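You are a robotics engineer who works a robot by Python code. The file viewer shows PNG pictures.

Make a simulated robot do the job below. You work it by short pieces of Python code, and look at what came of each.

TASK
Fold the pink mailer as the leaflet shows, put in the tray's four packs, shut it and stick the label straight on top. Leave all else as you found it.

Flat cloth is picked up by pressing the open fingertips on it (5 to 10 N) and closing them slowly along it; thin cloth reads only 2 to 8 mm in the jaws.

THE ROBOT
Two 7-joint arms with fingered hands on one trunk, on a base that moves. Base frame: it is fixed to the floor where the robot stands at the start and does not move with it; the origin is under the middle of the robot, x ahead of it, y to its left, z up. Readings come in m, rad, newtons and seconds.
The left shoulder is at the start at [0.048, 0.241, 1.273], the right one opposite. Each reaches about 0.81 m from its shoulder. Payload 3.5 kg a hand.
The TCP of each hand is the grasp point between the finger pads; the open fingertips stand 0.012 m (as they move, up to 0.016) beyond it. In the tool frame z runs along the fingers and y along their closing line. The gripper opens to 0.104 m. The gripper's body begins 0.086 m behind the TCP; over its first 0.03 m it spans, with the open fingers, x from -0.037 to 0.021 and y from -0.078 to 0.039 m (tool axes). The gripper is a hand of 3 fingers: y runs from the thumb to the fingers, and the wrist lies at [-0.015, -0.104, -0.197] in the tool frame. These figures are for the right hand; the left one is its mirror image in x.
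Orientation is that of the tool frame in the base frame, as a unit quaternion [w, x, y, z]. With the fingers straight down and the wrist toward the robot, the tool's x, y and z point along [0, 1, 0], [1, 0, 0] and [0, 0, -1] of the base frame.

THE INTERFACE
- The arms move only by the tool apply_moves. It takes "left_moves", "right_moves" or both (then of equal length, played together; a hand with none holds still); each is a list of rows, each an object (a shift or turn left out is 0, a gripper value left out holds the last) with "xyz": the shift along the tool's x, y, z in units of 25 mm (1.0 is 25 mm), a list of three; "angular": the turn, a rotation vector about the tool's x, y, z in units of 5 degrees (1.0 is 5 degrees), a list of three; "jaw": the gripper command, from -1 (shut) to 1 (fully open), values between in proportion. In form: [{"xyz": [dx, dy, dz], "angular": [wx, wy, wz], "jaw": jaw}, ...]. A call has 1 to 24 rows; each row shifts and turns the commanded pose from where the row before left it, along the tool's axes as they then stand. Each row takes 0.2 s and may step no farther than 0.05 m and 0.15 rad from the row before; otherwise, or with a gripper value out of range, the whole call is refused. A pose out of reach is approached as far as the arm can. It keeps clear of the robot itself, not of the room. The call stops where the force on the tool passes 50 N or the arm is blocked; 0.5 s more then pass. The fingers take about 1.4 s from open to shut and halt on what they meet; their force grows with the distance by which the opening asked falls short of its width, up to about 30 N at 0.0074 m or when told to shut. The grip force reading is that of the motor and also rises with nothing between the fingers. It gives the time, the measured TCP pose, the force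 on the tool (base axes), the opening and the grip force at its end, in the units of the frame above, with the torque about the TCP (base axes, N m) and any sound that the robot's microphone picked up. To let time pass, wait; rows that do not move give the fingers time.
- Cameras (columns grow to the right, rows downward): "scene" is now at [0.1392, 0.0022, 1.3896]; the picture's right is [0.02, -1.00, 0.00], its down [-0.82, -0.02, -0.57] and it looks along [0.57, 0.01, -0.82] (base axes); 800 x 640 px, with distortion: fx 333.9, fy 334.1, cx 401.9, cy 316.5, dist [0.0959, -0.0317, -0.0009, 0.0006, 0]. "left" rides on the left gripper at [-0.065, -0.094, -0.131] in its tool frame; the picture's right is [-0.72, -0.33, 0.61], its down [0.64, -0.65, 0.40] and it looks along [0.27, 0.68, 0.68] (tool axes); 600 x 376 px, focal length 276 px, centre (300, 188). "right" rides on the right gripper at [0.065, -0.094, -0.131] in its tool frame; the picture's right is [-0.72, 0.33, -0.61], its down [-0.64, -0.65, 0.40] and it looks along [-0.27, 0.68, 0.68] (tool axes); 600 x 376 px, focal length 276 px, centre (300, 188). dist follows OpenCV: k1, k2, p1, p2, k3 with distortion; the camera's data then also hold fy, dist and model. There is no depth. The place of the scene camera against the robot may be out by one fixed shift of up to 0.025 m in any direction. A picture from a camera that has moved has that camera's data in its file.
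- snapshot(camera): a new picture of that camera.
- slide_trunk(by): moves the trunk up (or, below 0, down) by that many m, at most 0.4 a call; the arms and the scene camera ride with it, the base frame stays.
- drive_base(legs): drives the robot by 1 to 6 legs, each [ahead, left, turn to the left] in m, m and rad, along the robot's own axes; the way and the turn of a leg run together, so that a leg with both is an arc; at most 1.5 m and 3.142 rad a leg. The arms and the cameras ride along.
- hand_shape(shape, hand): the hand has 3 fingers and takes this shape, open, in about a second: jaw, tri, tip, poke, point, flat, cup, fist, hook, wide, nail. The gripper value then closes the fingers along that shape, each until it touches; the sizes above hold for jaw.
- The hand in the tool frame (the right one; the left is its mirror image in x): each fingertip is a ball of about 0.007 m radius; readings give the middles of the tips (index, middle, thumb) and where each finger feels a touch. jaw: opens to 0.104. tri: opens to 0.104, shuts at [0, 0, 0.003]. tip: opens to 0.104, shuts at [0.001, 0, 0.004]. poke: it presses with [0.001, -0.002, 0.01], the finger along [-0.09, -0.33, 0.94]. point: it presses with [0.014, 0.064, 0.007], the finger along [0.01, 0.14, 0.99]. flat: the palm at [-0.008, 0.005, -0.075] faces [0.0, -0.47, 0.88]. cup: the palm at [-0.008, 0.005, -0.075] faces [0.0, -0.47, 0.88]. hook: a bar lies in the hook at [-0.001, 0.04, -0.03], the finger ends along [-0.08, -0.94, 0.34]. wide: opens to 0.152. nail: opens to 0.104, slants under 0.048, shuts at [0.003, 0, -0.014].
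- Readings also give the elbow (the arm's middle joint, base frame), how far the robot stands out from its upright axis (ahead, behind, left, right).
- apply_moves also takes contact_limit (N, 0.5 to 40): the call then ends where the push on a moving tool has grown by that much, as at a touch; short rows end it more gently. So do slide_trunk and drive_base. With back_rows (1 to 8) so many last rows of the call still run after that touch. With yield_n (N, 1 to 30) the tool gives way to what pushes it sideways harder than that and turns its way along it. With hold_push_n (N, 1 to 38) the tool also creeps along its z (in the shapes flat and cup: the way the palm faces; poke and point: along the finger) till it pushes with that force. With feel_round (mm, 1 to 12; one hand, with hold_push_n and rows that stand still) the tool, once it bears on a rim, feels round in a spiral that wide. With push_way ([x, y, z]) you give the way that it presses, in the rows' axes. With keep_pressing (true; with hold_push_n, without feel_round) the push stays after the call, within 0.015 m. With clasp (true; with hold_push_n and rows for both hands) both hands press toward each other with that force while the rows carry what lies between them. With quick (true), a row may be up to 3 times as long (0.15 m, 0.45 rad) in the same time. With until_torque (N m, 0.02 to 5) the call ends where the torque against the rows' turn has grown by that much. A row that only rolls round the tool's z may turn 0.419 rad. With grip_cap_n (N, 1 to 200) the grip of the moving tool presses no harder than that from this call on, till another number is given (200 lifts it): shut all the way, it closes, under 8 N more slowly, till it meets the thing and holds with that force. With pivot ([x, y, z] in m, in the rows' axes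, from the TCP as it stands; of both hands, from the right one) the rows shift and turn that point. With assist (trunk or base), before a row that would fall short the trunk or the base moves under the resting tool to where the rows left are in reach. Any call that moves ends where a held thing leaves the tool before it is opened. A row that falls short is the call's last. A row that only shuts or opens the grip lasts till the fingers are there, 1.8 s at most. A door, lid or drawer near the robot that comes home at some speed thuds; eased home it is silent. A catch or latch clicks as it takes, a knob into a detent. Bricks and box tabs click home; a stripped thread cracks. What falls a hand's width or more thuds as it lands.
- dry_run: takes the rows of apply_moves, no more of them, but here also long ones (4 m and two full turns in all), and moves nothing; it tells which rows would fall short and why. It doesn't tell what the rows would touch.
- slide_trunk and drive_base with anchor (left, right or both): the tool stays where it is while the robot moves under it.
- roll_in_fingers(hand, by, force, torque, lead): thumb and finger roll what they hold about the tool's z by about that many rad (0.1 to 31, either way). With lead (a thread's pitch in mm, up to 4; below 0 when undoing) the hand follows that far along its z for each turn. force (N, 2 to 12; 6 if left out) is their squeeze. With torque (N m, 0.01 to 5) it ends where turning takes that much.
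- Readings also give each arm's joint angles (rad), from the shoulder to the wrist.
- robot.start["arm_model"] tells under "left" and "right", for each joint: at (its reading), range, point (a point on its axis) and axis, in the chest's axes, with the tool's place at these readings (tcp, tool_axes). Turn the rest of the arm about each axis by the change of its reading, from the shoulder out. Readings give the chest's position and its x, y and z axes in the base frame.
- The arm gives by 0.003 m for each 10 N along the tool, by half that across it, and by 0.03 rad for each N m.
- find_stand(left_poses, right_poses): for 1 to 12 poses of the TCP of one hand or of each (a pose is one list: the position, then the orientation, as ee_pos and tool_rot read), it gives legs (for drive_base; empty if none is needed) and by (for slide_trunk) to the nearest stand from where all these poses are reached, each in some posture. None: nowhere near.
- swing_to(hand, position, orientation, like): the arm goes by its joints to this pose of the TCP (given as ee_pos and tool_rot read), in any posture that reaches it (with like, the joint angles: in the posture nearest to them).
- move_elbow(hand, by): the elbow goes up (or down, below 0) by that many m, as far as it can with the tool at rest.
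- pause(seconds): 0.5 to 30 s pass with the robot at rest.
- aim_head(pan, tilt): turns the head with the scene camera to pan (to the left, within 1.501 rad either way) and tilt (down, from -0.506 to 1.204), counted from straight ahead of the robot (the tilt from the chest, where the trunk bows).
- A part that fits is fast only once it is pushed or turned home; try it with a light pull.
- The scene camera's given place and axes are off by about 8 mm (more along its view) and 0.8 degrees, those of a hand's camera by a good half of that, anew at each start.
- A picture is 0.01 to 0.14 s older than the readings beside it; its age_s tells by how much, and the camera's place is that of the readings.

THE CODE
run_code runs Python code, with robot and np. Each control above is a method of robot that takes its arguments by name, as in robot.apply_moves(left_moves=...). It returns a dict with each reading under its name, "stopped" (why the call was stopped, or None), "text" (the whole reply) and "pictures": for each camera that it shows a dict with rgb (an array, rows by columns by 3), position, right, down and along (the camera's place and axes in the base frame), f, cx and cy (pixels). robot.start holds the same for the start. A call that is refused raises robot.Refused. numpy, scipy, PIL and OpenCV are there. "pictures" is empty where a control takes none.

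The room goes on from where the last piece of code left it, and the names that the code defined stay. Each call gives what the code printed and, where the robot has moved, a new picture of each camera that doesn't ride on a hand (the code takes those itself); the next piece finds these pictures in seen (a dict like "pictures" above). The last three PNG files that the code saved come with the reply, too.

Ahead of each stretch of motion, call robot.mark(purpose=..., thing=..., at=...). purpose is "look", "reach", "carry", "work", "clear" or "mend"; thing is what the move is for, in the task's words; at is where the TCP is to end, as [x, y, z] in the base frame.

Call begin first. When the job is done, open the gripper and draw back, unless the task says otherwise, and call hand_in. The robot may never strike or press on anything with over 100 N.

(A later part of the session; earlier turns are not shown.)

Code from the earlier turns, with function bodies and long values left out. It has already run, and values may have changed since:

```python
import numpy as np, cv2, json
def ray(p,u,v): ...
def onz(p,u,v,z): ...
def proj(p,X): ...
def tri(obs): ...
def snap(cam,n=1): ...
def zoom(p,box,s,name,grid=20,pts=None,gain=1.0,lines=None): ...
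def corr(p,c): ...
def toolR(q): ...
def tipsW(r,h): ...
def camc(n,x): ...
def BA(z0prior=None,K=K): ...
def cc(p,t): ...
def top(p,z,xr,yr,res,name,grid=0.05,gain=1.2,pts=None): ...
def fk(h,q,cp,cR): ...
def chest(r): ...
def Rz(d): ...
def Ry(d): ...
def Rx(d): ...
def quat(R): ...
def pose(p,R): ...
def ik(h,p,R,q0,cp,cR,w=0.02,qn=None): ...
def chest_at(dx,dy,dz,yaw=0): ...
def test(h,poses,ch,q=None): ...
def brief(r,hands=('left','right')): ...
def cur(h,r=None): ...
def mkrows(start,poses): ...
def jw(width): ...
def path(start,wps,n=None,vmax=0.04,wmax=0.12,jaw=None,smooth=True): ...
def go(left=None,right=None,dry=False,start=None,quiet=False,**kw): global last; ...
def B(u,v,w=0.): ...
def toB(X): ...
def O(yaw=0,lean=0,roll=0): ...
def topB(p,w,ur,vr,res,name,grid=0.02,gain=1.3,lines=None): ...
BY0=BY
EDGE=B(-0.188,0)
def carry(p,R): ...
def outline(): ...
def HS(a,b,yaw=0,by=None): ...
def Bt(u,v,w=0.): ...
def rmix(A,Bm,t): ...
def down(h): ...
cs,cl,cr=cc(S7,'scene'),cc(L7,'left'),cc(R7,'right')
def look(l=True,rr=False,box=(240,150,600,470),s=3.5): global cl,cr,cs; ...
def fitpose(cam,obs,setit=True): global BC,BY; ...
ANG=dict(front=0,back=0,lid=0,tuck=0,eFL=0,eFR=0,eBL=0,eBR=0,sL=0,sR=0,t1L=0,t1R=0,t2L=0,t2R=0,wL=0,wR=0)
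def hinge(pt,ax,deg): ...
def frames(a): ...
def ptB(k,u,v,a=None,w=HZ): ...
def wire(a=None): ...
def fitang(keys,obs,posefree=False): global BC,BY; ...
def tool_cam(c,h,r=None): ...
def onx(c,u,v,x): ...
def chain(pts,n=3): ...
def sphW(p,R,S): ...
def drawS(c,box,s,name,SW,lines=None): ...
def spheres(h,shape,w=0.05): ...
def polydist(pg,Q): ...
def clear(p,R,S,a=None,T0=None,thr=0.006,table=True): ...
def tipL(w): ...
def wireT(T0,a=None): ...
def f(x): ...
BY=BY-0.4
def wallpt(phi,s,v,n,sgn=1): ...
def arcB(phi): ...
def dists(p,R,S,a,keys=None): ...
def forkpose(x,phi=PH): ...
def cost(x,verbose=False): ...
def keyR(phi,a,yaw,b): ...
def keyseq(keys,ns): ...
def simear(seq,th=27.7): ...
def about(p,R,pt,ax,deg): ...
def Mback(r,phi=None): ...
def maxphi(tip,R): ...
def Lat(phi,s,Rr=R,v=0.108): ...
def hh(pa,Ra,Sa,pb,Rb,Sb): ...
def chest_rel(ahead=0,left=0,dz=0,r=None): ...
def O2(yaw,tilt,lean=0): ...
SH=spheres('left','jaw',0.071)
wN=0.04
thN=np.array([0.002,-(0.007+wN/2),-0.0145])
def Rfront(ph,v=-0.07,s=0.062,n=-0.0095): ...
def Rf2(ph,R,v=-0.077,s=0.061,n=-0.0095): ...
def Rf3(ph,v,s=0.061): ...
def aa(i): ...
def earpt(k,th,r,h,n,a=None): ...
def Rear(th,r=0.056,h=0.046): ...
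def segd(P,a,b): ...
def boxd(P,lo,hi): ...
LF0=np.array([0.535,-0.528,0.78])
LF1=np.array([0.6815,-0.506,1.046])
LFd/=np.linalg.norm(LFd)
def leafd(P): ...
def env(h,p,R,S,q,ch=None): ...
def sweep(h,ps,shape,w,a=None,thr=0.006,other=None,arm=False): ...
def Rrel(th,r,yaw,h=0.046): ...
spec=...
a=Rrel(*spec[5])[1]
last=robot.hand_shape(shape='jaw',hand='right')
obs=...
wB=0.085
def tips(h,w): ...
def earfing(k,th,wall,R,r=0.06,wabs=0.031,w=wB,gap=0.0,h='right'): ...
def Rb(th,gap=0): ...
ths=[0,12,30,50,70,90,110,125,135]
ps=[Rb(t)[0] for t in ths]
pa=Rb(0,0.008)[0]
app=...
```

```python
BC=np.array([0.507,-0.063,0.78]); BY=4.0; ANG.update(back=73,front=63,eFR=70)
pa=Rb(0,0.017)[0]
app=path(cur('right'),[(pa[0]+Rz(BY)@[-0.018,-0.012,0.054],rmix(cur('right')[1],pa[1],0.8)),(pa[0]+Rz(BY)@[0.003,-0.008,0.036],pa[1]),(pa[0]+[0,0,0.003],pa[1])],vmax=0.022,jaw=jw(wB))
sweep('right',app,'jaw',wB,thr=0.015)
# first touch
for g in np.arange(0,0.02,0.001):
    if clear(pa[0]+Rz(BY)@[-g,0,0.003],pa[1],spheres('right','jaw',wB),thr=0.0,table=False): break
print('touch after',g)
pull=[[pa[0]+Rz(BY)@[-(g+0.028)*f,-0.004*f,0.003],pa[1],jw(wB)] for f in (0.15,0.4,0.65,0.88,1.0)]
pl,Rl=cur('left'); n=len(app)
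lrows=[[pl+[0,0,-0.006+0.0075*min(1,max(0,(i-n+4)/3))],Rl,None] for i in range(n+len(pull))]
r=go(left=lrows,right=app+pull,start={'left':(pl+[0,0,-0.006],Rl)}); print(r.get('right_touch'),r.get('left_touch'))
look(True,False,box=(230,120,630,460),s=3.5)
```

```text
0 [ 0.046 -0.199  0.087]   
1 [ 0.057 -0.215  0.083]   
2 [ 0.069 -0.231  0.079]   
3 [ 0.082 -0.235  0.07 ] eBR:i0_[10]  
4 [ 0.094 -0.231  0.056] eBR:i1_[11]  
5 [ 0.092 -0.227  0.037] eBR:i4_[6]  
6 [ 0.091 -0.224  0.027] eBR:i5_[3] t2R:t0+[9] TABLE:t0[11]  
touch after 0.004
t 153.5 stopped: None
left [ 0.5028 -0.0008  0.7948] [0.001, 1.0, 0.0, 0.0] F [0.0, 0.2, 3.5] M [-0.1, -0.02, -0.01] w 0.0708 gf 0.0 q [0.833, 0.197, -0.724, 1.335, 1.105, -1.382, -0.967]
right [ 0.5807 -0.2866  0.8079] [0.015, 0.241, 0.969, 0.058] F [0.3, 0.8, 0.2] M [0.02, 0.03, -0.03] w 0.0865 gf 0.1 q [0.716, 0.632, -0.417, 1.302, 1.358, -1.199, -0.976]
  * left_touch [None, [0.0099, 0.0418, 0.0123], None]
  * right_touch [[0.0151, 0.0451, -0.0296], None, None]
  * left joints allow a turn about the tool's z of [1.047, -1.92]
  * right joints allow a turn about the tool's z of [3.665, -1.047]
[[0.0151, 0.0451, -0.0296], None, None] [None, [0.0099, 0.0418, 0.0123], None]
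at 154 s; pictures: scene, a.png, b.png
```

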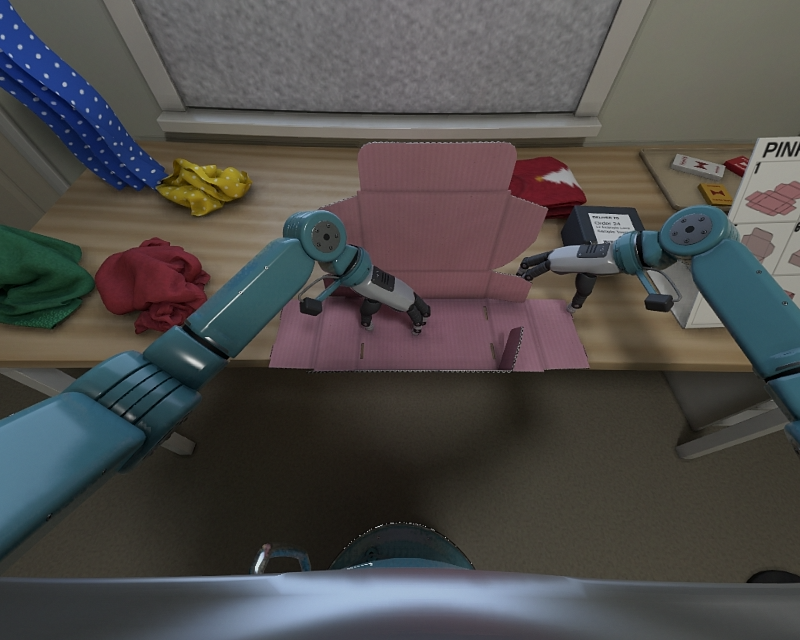

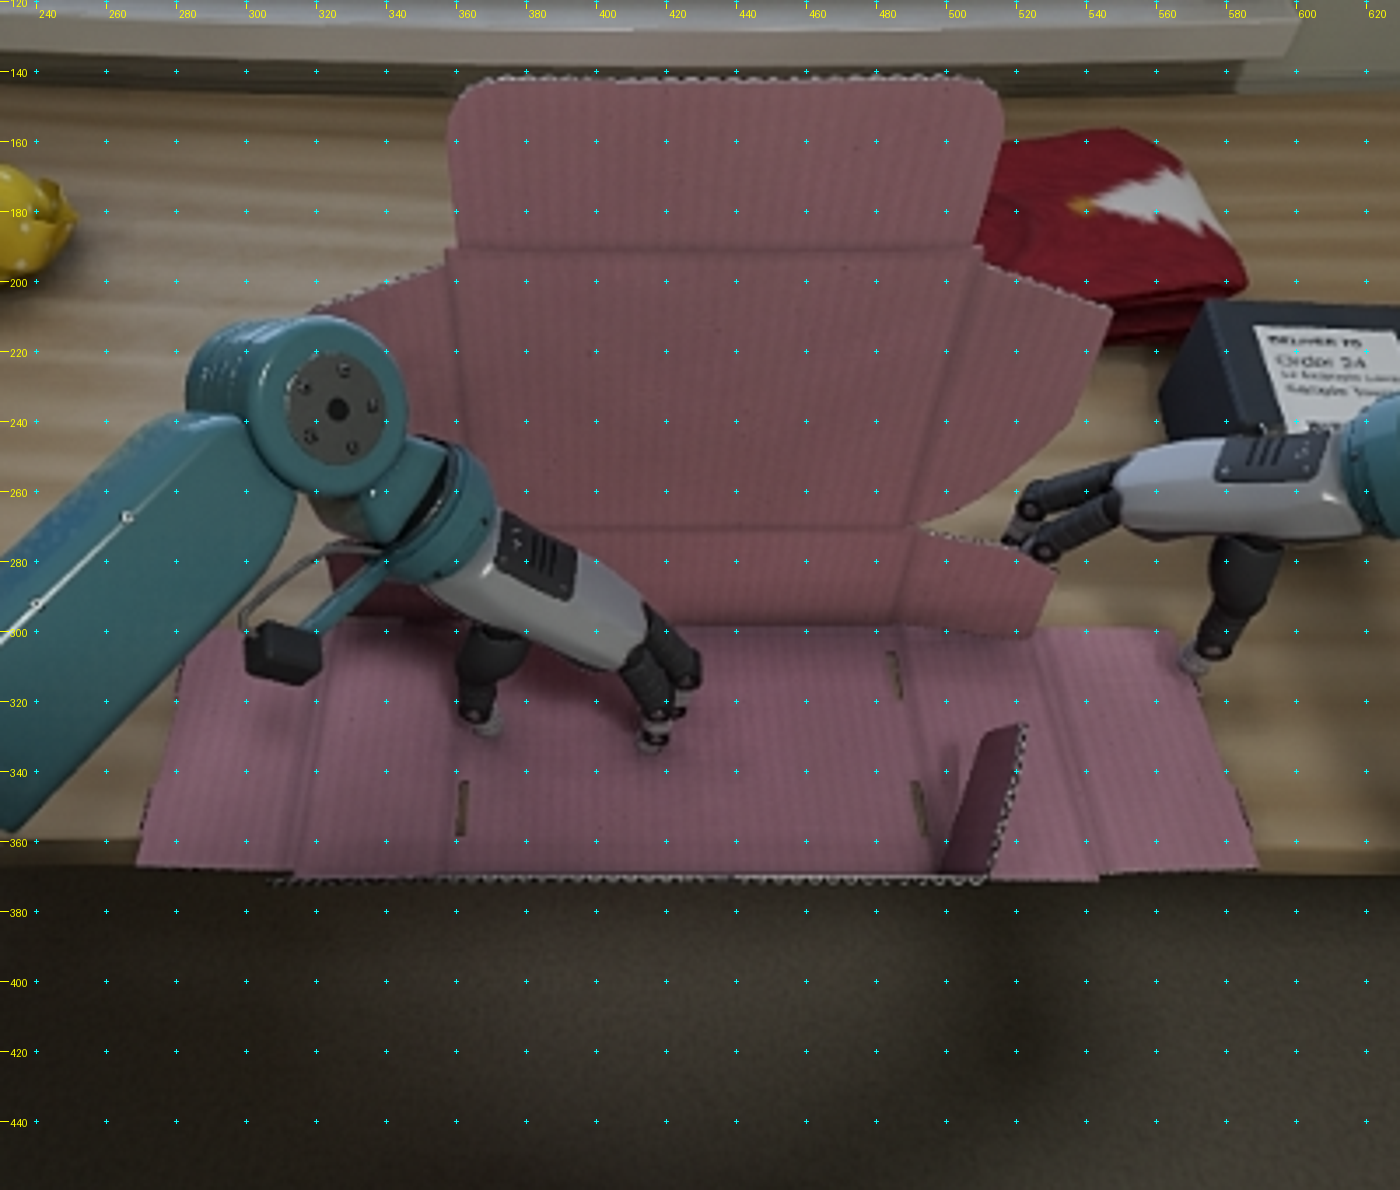

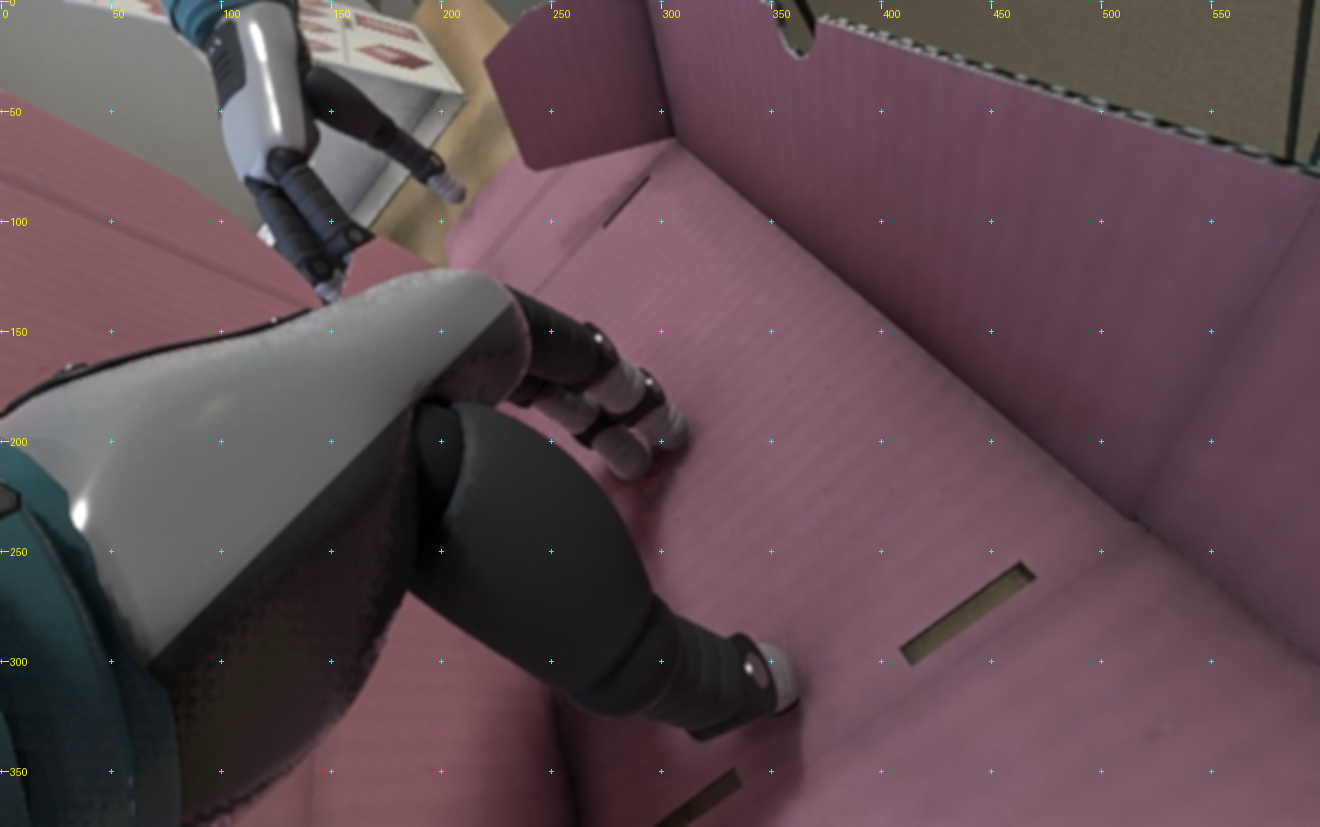

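```python
fitpose(cs,{'iwFL':(268.3,366.7),'iwFR':(589,367.3),'slotFL':(361.7,350.5),'slotBR':(485.3,312.5),'slotFR':(492,350.7)})
ANG['eBR']=10
fitang(['back','eBR'],[(cs,'lid',0.304,0.111,(357.5,190.7)),(cs,'lid',0.304,-0.111,(509.5,189.7)),(cs,'wR',0.275,-0.175,(547.5,209)),(cs,'back',0.1505,-0.114,(491.5,270)),(cs,'eBR',0.082,-0.194,(524.5,301.5)),(cs,'eBR',0.134,-0.194,(531.5,283))])
def edgeu(v):
    a=toB(EDGE); d=Rz(-BY)@Rz(BY0)[:,1]; return a[0]+d[0]/d[1]*(v-a[1])
print([round(edgeu(v),4) for v in (0.27,0,-0.19,-0.27)])
```

```text
pose [ 0.5052 -0.0623  2.6468] res [-0.7 -0.8 -0.9  1.4  0.6 -0.3  0.5  0.1  0.5 -0.5]
{'back': np.float64(84.6), 'eBR': np.float64(12.1)}  res [ 0.6  0.   0.2  1.1 -0.4 -0.8 -2.7  0.2 -1.2  0.4  0.2 -0.4]
[np.float64(-0.0582), np.float64(-0.0596), np.float64(-0.0606), np.float64(-0.061)]
at 154 s; pictures: none, as the robot has not moved
```

```python
p,R=cur('right')
r=go(right=[[p+Rz(BY)@[-0.015*f,0.001*f,0],R,None] for f in (0.25,0.7,1.0)],quiet=True)
robot.mark(purpose='work',thing='back right ear of the pink mailer',at=[float(v) for v in B(0.029,-0.14,0.03)])
last=robot.apply_moves(left_moves=[{'xyz':[0,0,0.14]}]*2); brief(last)
look(True,False,box=(230,120,630,460),s=3.5)
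```

```text
t 155.5 stopped: None
left [ 0.5048 -0.0019  0.7945] [0.003, 1.0, 0.0, 0.002] F [-2.7, -0.3, 18.0] M [0.07, 0.05, 0.0] w 0.0701 gf 0.0 q [0.834, 0.194, -0.726, 1.326, 1.107, -1.377, -0.976]
right [ 0.5647 -0.286   0.8076] [0.015, 0.241, 0.969, 0.058] F [0.2, 0.6, 0.5] M [0.0, 0.05, -0.03] w 0.0867 gf 0.0 q [0.66, 0.661, -0.403, 1.382, 1.361, -1.189, -0.944]
  * left_touch [[-0.0103, 0.0445, 0.0122], [0.0083, 0.0411, 0.0116], [-0.0044, -0.0476, 0.0108]]
  * right_touch [[0.0149, 0.0458, -0.0288], None, None]
  * left joints allow a turn about the tool's z of [0.873, -1.745]
at 156 s; pictures: scene, a.png, b.png
```

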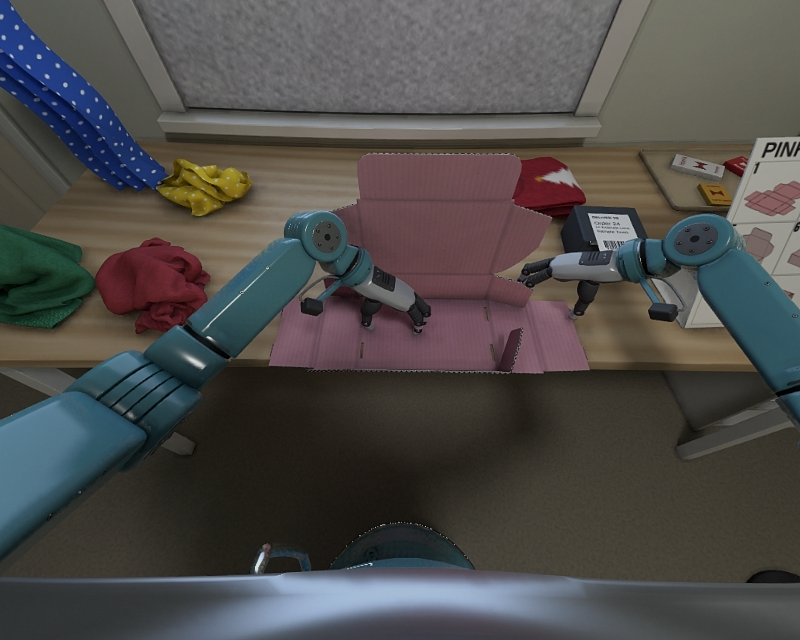

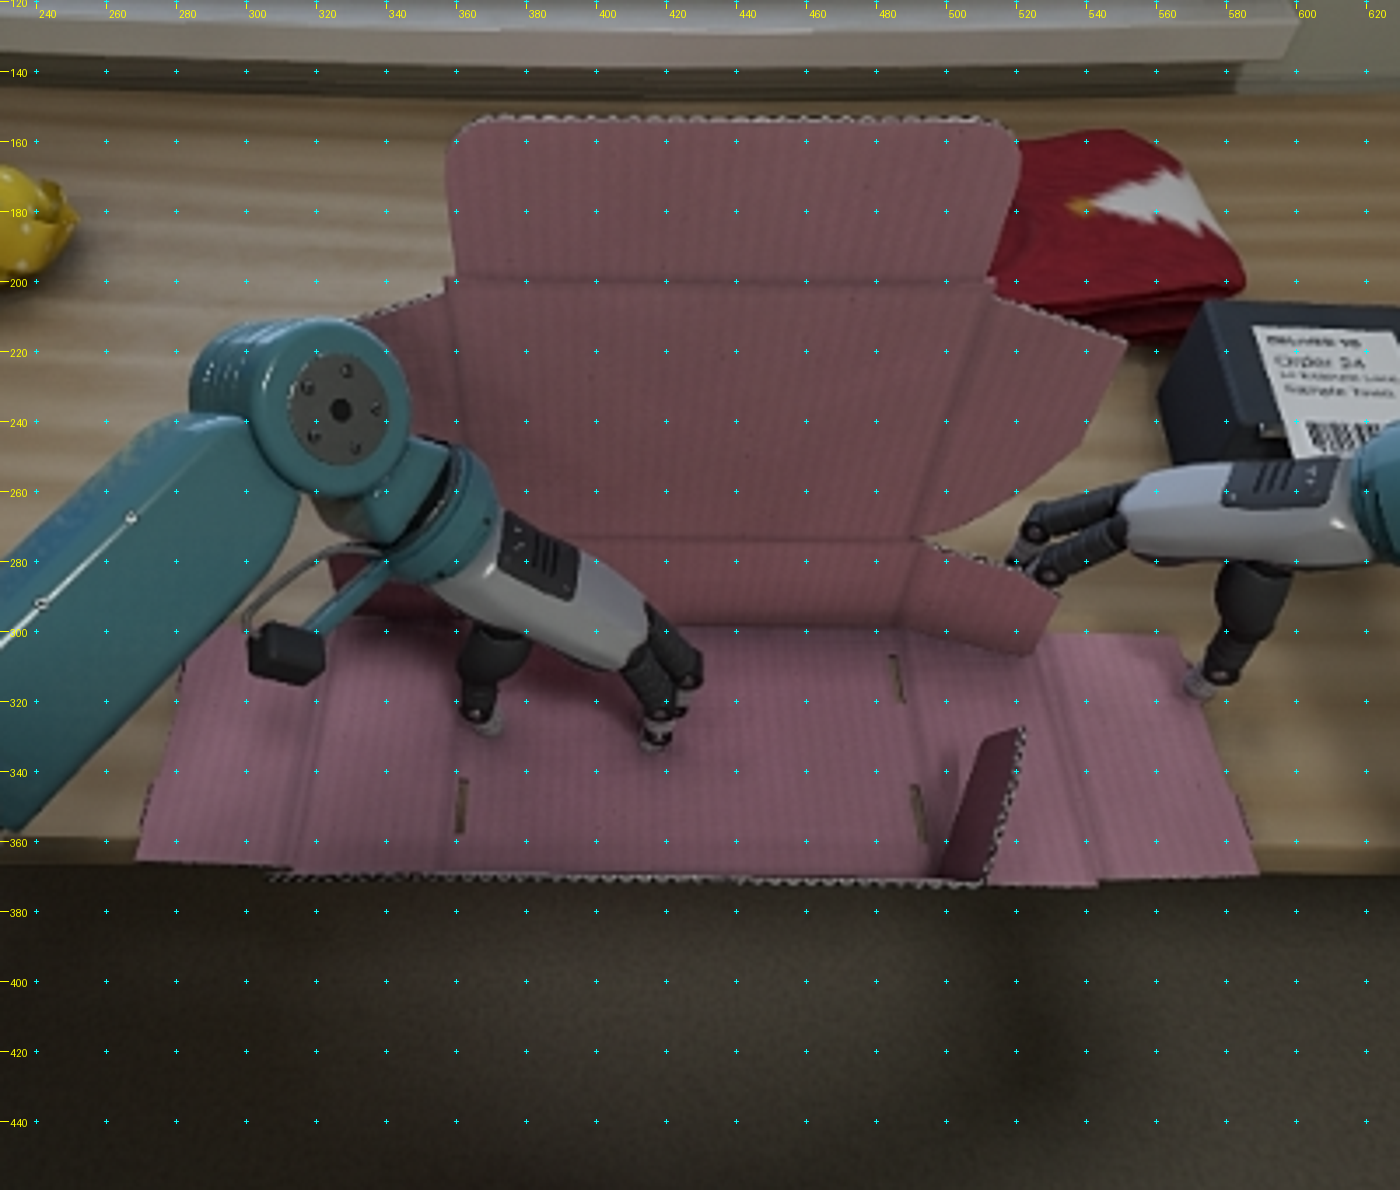

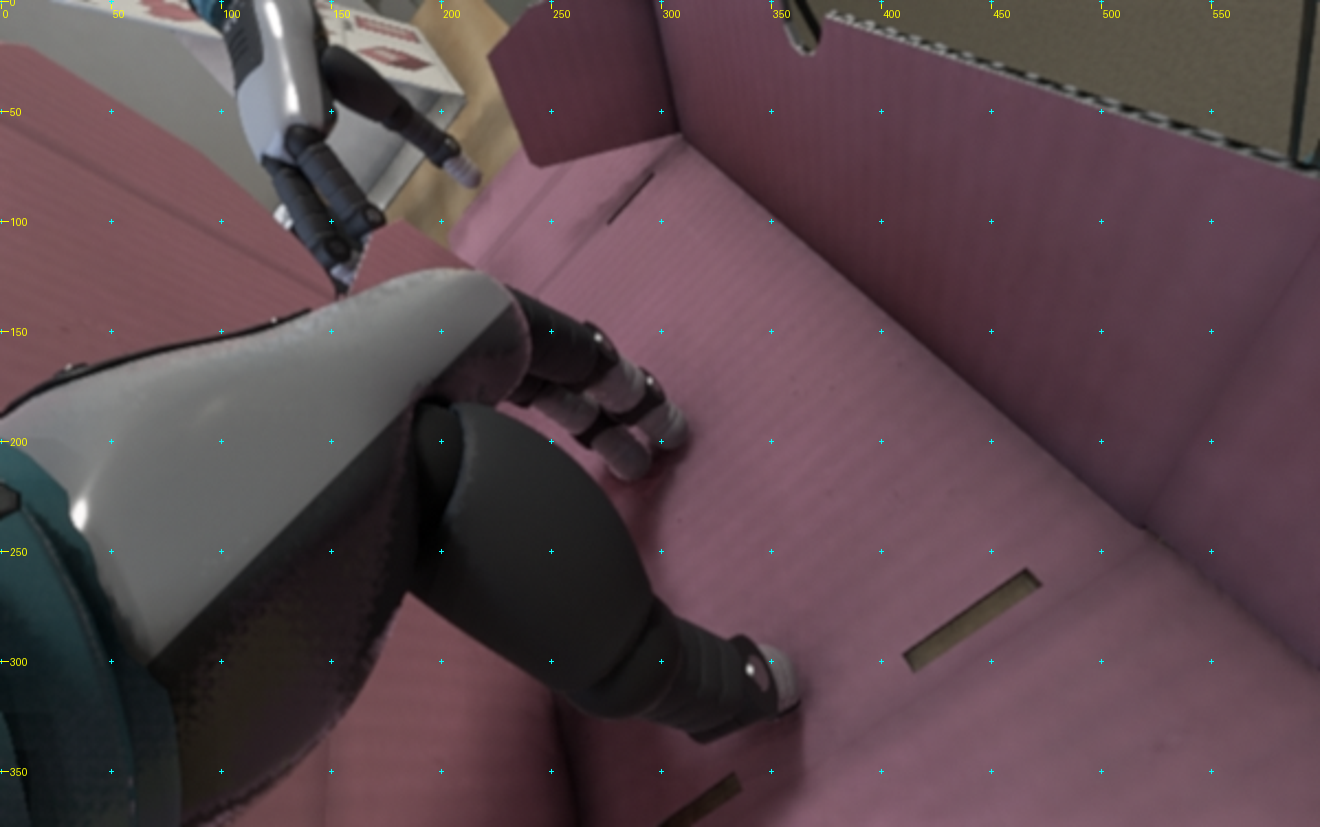

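```python
p,R=cur('right')
robot.mark(purpose='work',thing='pink mailer',at=[float(v) for v in p+Rz(BY)@[-0.006,0,0]])
rr=mkrows((p,R),[[p+Rz(BY)@[-0.006*f,0.001*f,0],R,None] for f in (0.0,0.3,0.7,1.0)])
last=robot.apply_moves(left_moves=[{'xyz':[0,0,-0.16]},{'xyz':[0,0,-0.16]},{'xyz':[0,0,-0.12]},{}],right_moves=rr); brief(last)
look(True,False,box=(230,120,630,460),s=3.5)
```

```text
t 157.6 stopped: None
left [0.5071 0.0011 0.7957] [0.0, 1.0, 0.0, -0.001] F [-0.5, -0.2, 0.2] M [0.01, -0.01, -0.04] w 0.0715 gf 0.0 q [0.838, 0.195, -0.724, 1.33, 1.105, -1.386, -0.965]
right [ 0.5591 -0.2855  0.8078] [0.015, 0.24, 0.969, 0.058] F [-0.2, -0.9, -0.6] M [0.03, -0.02, -0.01] w 0.0848 gf 0.0 q [0.634, 0.675, -0.398, 1.424, 1.358, -1.183, -0.925]
  * left joints allow a turn about the tool's z of [1.047, -1.92]
  * right joints allow a turn about the tool's z of [4.189, -1.571]
at 158 s; pictures: scene, a.png, b.png
```

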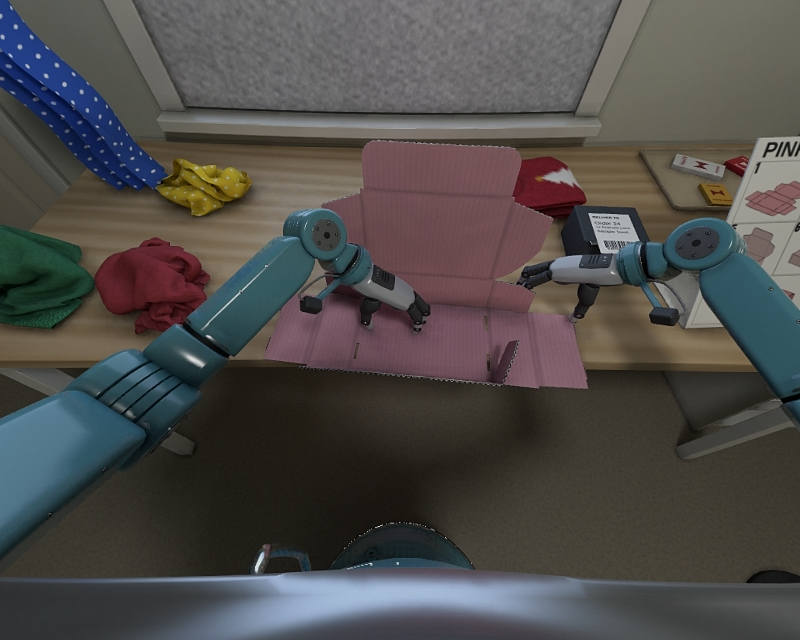

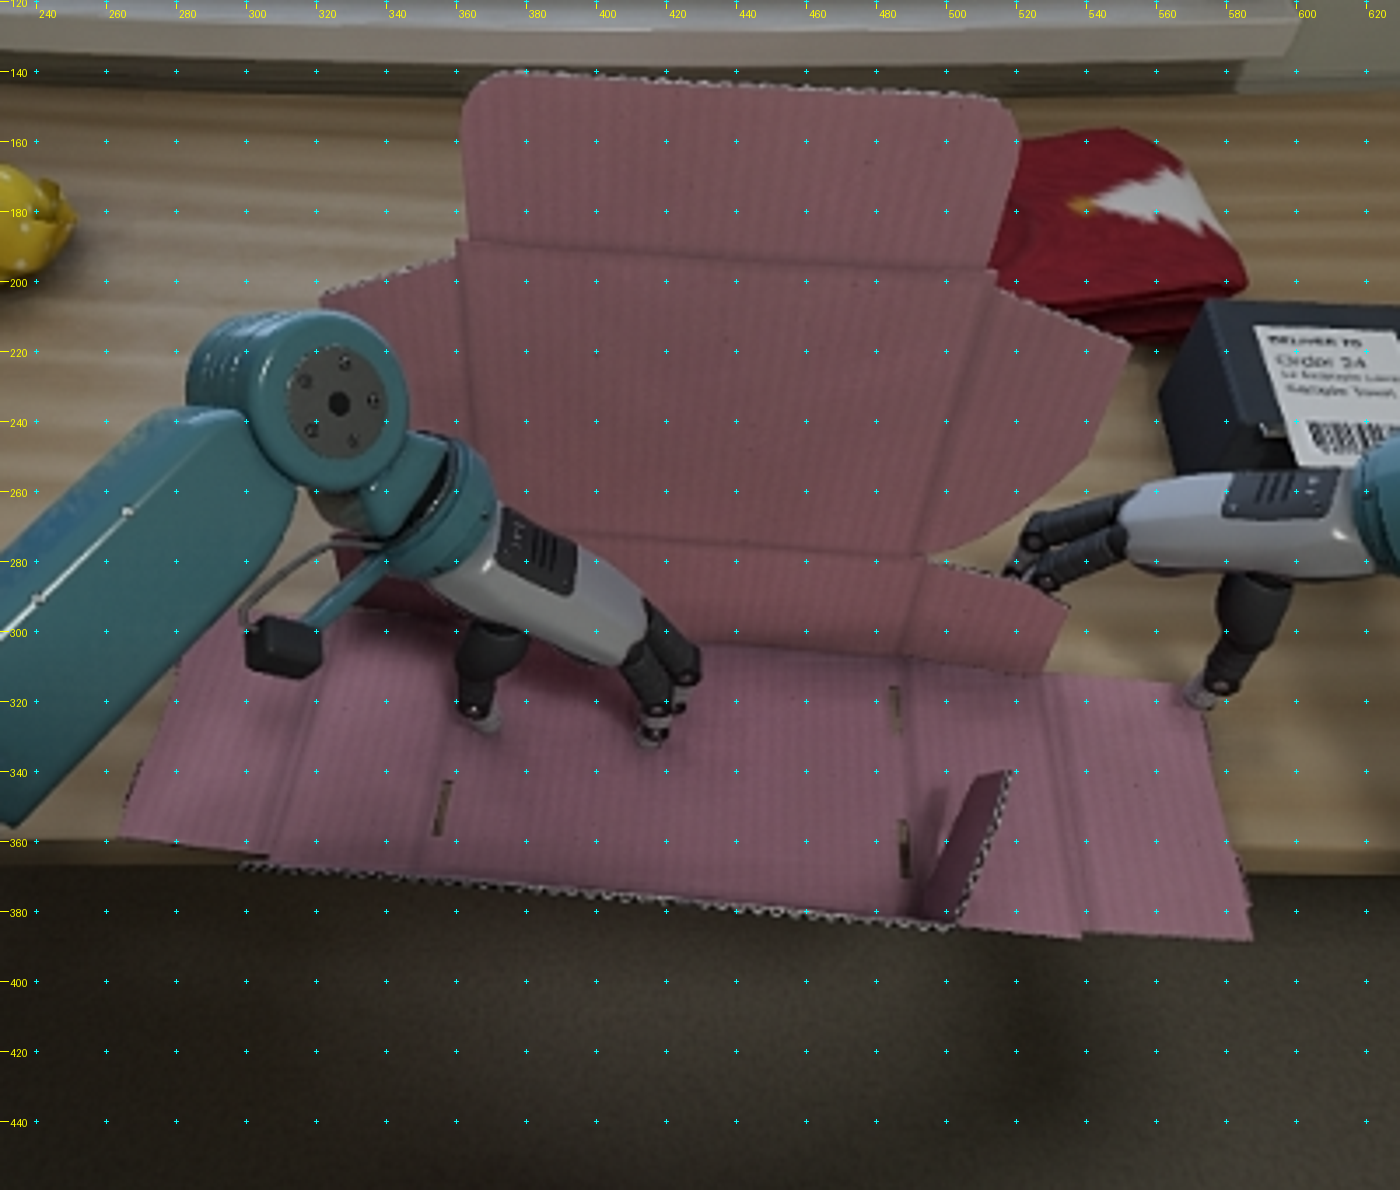

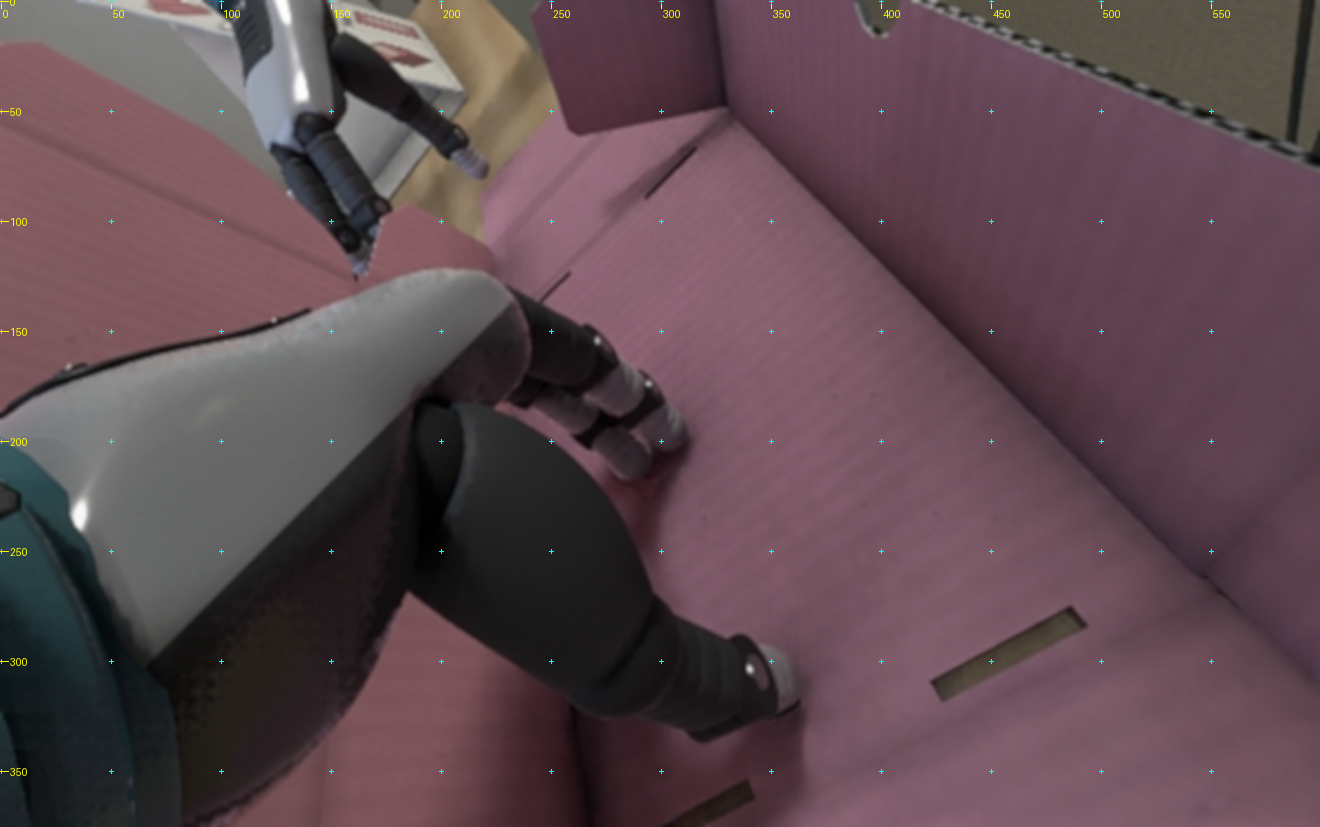

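```python
fitpose(cs,{'iwFL':(263,358.5),'iwFR':(587.7,388.3),'slotFL':(356.3,350.3),'slotBR':(485.4,322.4),'slotFR':(488,362.3)})
fitang(['back','eBR'],[(cs,'lid',0.304,0.111,(360.5,188)),(cs,'lid',0.304,-0.111,(514,196.7)),(cs,'wR',0.275,-0.175,(553,218.3)),(cs,'back',0.1505,-0.114,(493,278)),(cs,'eBR',0.082,-0.194,(527,312.5)),(cs,'eBR',0.134,-0.194,(535,292.7))])
print([round(edgeu(v),4) for v in (0.27,0,-0.19,-0.27)])
p,R=cur('right'); print(toB(p),[toB(t) for t in tipsW(last,'right')],[toB(t) for t in tipsW(last,'left')])
def Rb(th,gap=0):
    return earfing('eBR',th,np.interp(th,[0,20,70,135],[84,88,86,77]),O(np.interp(th,[10,135],[65,88]),7),gap=gap+np.interp(th,[0,30,70],[0.006,0.004,0]),r=np.interp(th,[0,60],[0.061,0.06]))
ths=[16,28,43,60,77,94,110,123,132,136]
ps=[Rb(t)[0] for t in ths]
sweep('right',ps,'jaw',wB,a=lambda i:Rb(ths[i])[1],thr=0.01,other=(*cur('left'),SH),arm=True)
```

```text
pose [ 0.4935 -0.0565 -2.9859] res [-0.8 -1.  -0.8  1.6  0.4 -0.1  0.4 -0.4  0.8 -0.2]
{'back': np.float64(82.3), 'eBR': np.float64(7.9)}  res [ 1.3  0.1 -0.1  0.7 -0.5 -0.4 -1.5  0.7 -0.6  0.   0.2 -0. ]
[np.float64(-0.0736), np.float64(-0.0483), np.float64(-0.0306), np.float64(-0.0231)]
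[ 0.0774 -0.2253  0.0278] [array([ 0.0932, -0.1774,  0.0294]), array([ 0.1085, -0.1846,  0.0295]), array([ 0.0569, -0.2711,  0.0191])] [array([0.0079, 0.016 , 0.0115]), array([0.0244, 0.0163, 0.0115]), array([0.008 , 0.1015, 0.0127])]
0 [ 0.061 -0.229  0.029] eBR:i5_[0] TABLE:t0[13] | m6-i3 184 |  q4 1.49 q6 -1.18
1 [ 0.049 -0.227  0.029] eBR:i5_[1] TABLE:t0[13] | m6-i3 178 |  q4 1.53 q6 -1.20
2 [ 0.036 -0.22   0.029] eBR:i3_[1] TABLE:t0[13] | m6-i3 168 |  q4 1.57 q6 -1.21
3 [ 0.025 -0.207  0.029] eBR:i3_[-1] TABLE:t0[13] | m6-i3 154 |  q4 1.60 q6 -1.22
4 [ 0.019 -0.19   0.029] eBR:i3_[-1] TABLE:t0[13] | m6-i3 137 |  q4 1.61 q6 -1.24
5 [ 0.019 -0.173  0.029] eBR:i3_[-1] TABLE:t0[13] | i6-i3 119 |  q4 1.60 q6 -1.27
6 [ 0.022 -0.16   0.029] eBR:m0_[-0] TABLE:t0[13] | i6-i3 106 |  q4 1.56 q6 -1.30
7 [ 0.026 -0.15   0.03 ] eBR:m0_[0] TABLE:t0[14] | m6-i3 97 |  q4 1.51 q6 -1.32
8 [ 0.03  -0.143  0.03 ] eBR:m0_[-0] | m6-i3 89 |  q4 1.48 q6 -1.34
9 [ 0.032 -0.14   0.031] eBR:m0_[-0] | m6-i3 86 |  q4 1.46 q6 -1.35
at 158 s; pictures: none, as the robot has not moved
```

```python
robot.mark(purpose='work',thing='back right ear of the pink mailer',at=[float(v) for v in ps[-1][0]])
p,R=cur('right')
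rr=mkrows((p,R),[[p,R,None],[p+(ps[0][0]-p)*0.3,rmix(R,ps[0][1],0.3),None]]+ps+[ps[-1]]*6)
ll=[{'xyz':[0,0,0.21]},{'xyz':[0,0,0.2]}]+[{}]*(len(rr)-2)
last=robot.apply_moves(left_moves=ll,right_moves=rr); brief(last)
look(True,True,box=(330,220,630,420),s=4.5)
```

```text
t 162.4 stopped: None
left [ 0.5062 -0.0007  0.793 ] [0.007, 1.0, -0.002, 0.003] F [-2.5, 3.1, 14.5] M [-0.29, -0.07, -0.02] w 0.0662 gf 0.0 q [0.833, 0.195, -0.721, 1.325, 1.11, -1.374, -0.983]
right [ 0.5192 -0.1973  0.8093] [0.003, 0.046, 0.997, 0.059] F [0.1, -0.2, 0.0] M [0.0, -0.06, 0.01] w 0.0865 gf 0.1 q [0.71, 0.565, -0.538, 1.464, 1.401, -1.34, -1.082]
  * left_mean force [-3.05, 2.85, 15.15]
  * left_touch [None, [0.0074, 0.0422, 0.0118], [-0.0033, -0.0474, 0.0114]]
  * right_mean force [-0.26, -0.34, -0.05]
  * right_touch [None, [-0.0165, 0.0637, -0.008], None]
  * left joints allow a turn about the tool's z of [0.873, -1.92]
  * right joints allow a turn about the tool's z of [2.793, -2.269]
at 163 s; pictures: scene, a.png, b.png, c.png
```

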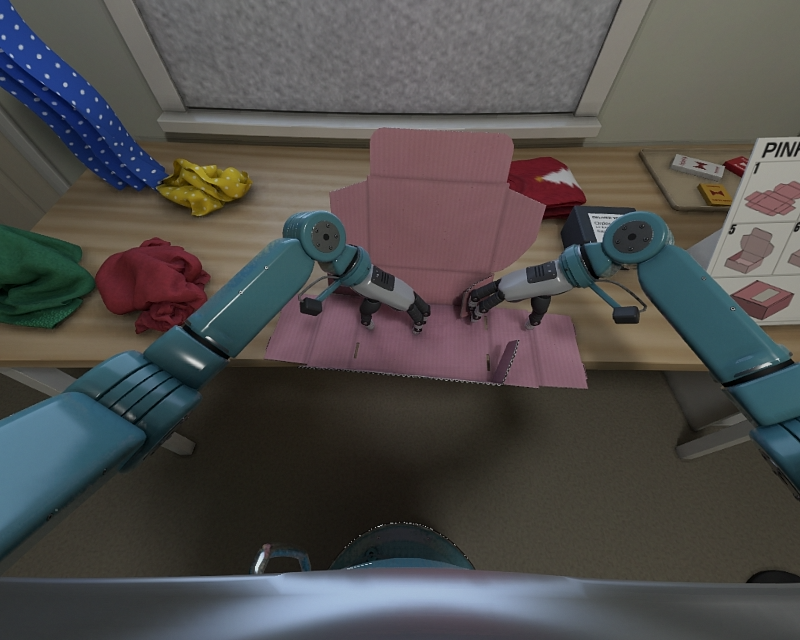

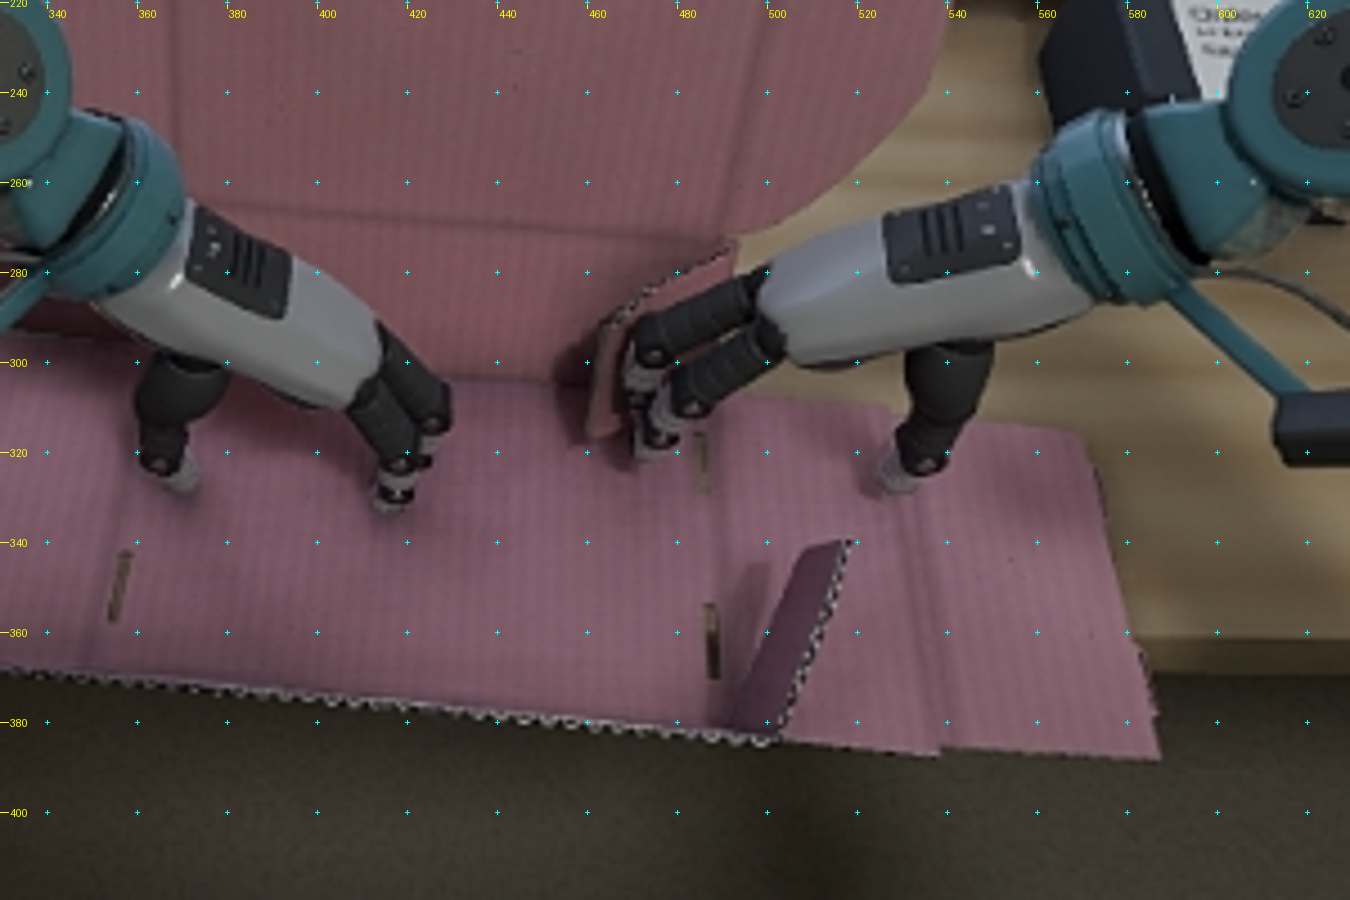

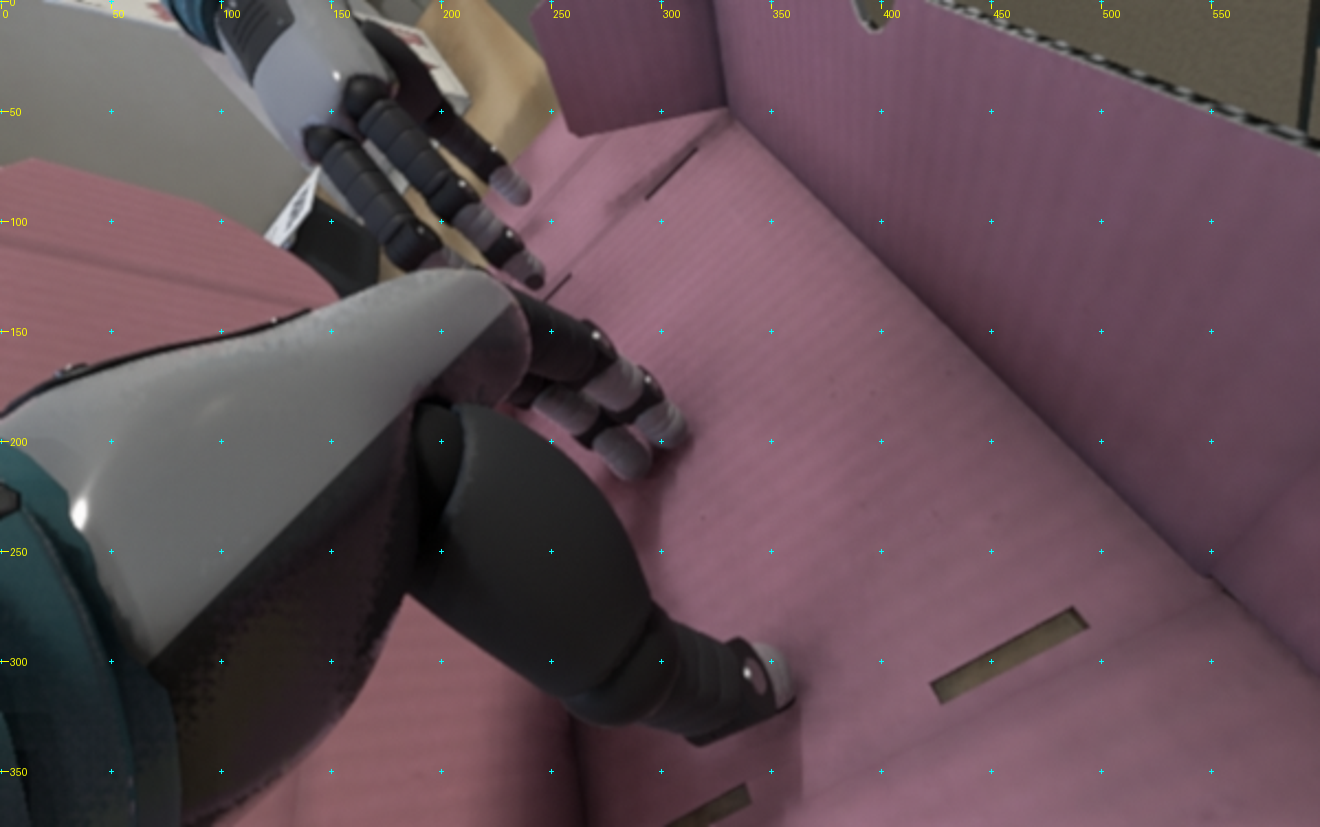

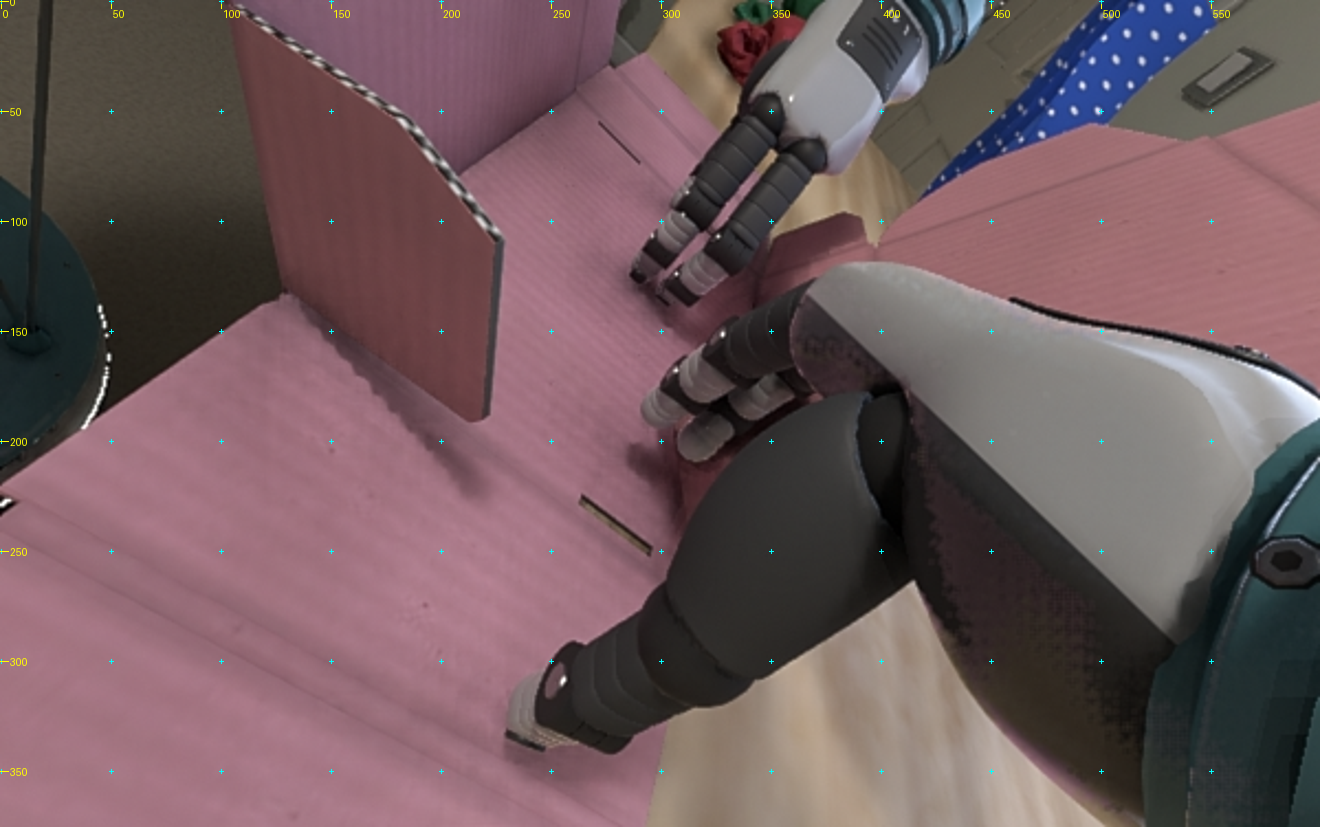

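```python
look(False,False,box=(230,120,630,460),s=3.5)
ANG['eBR']=130
fitang(['back','eBR'],[(cs,'lid',0.304,0.111,(368,179)),(cs,'lid',0.304,-0.111,(508,186)),(cs,'back',0.1505,-0.114,(491,271.5)),(cs,'eBR',0.082,-0.194,(460,316.5)),(cs,'eBR',0.134,-0.194,(463.5,292.5))])
fitang(['front','eFR'],[(cl,'front',-0.1415,0,(396,13)),(cr,'eFR',-0.136,-0.194,(226.5,108.5)),(cr,'eFR',-0.147,-0.17,(183,54)),(cs,'eFR',-0.136,-0.194,(517.5,339.7)),(cs,'front',-0.1525,-0.1193,(502,384))])
zoom(cs,(230,120,630,460),3.5,'a.png',lines=wire())
```

```text
{'back': np.float64(69.7), 'eBR': np.float64(137.9)}  res [-0.6 -2.6  0.8 -1.3 -0.5  2.2 -1.   1.1 -0.3  0.8]
{'front': np.float64(62.3), 'eFR': np.float64(69.7)}  res [ 3.  -2.4 -0.4 -1.   1.1  3.   1.5 -0.5  0.5  0.6]
at 163 s; pictures: a.png
```

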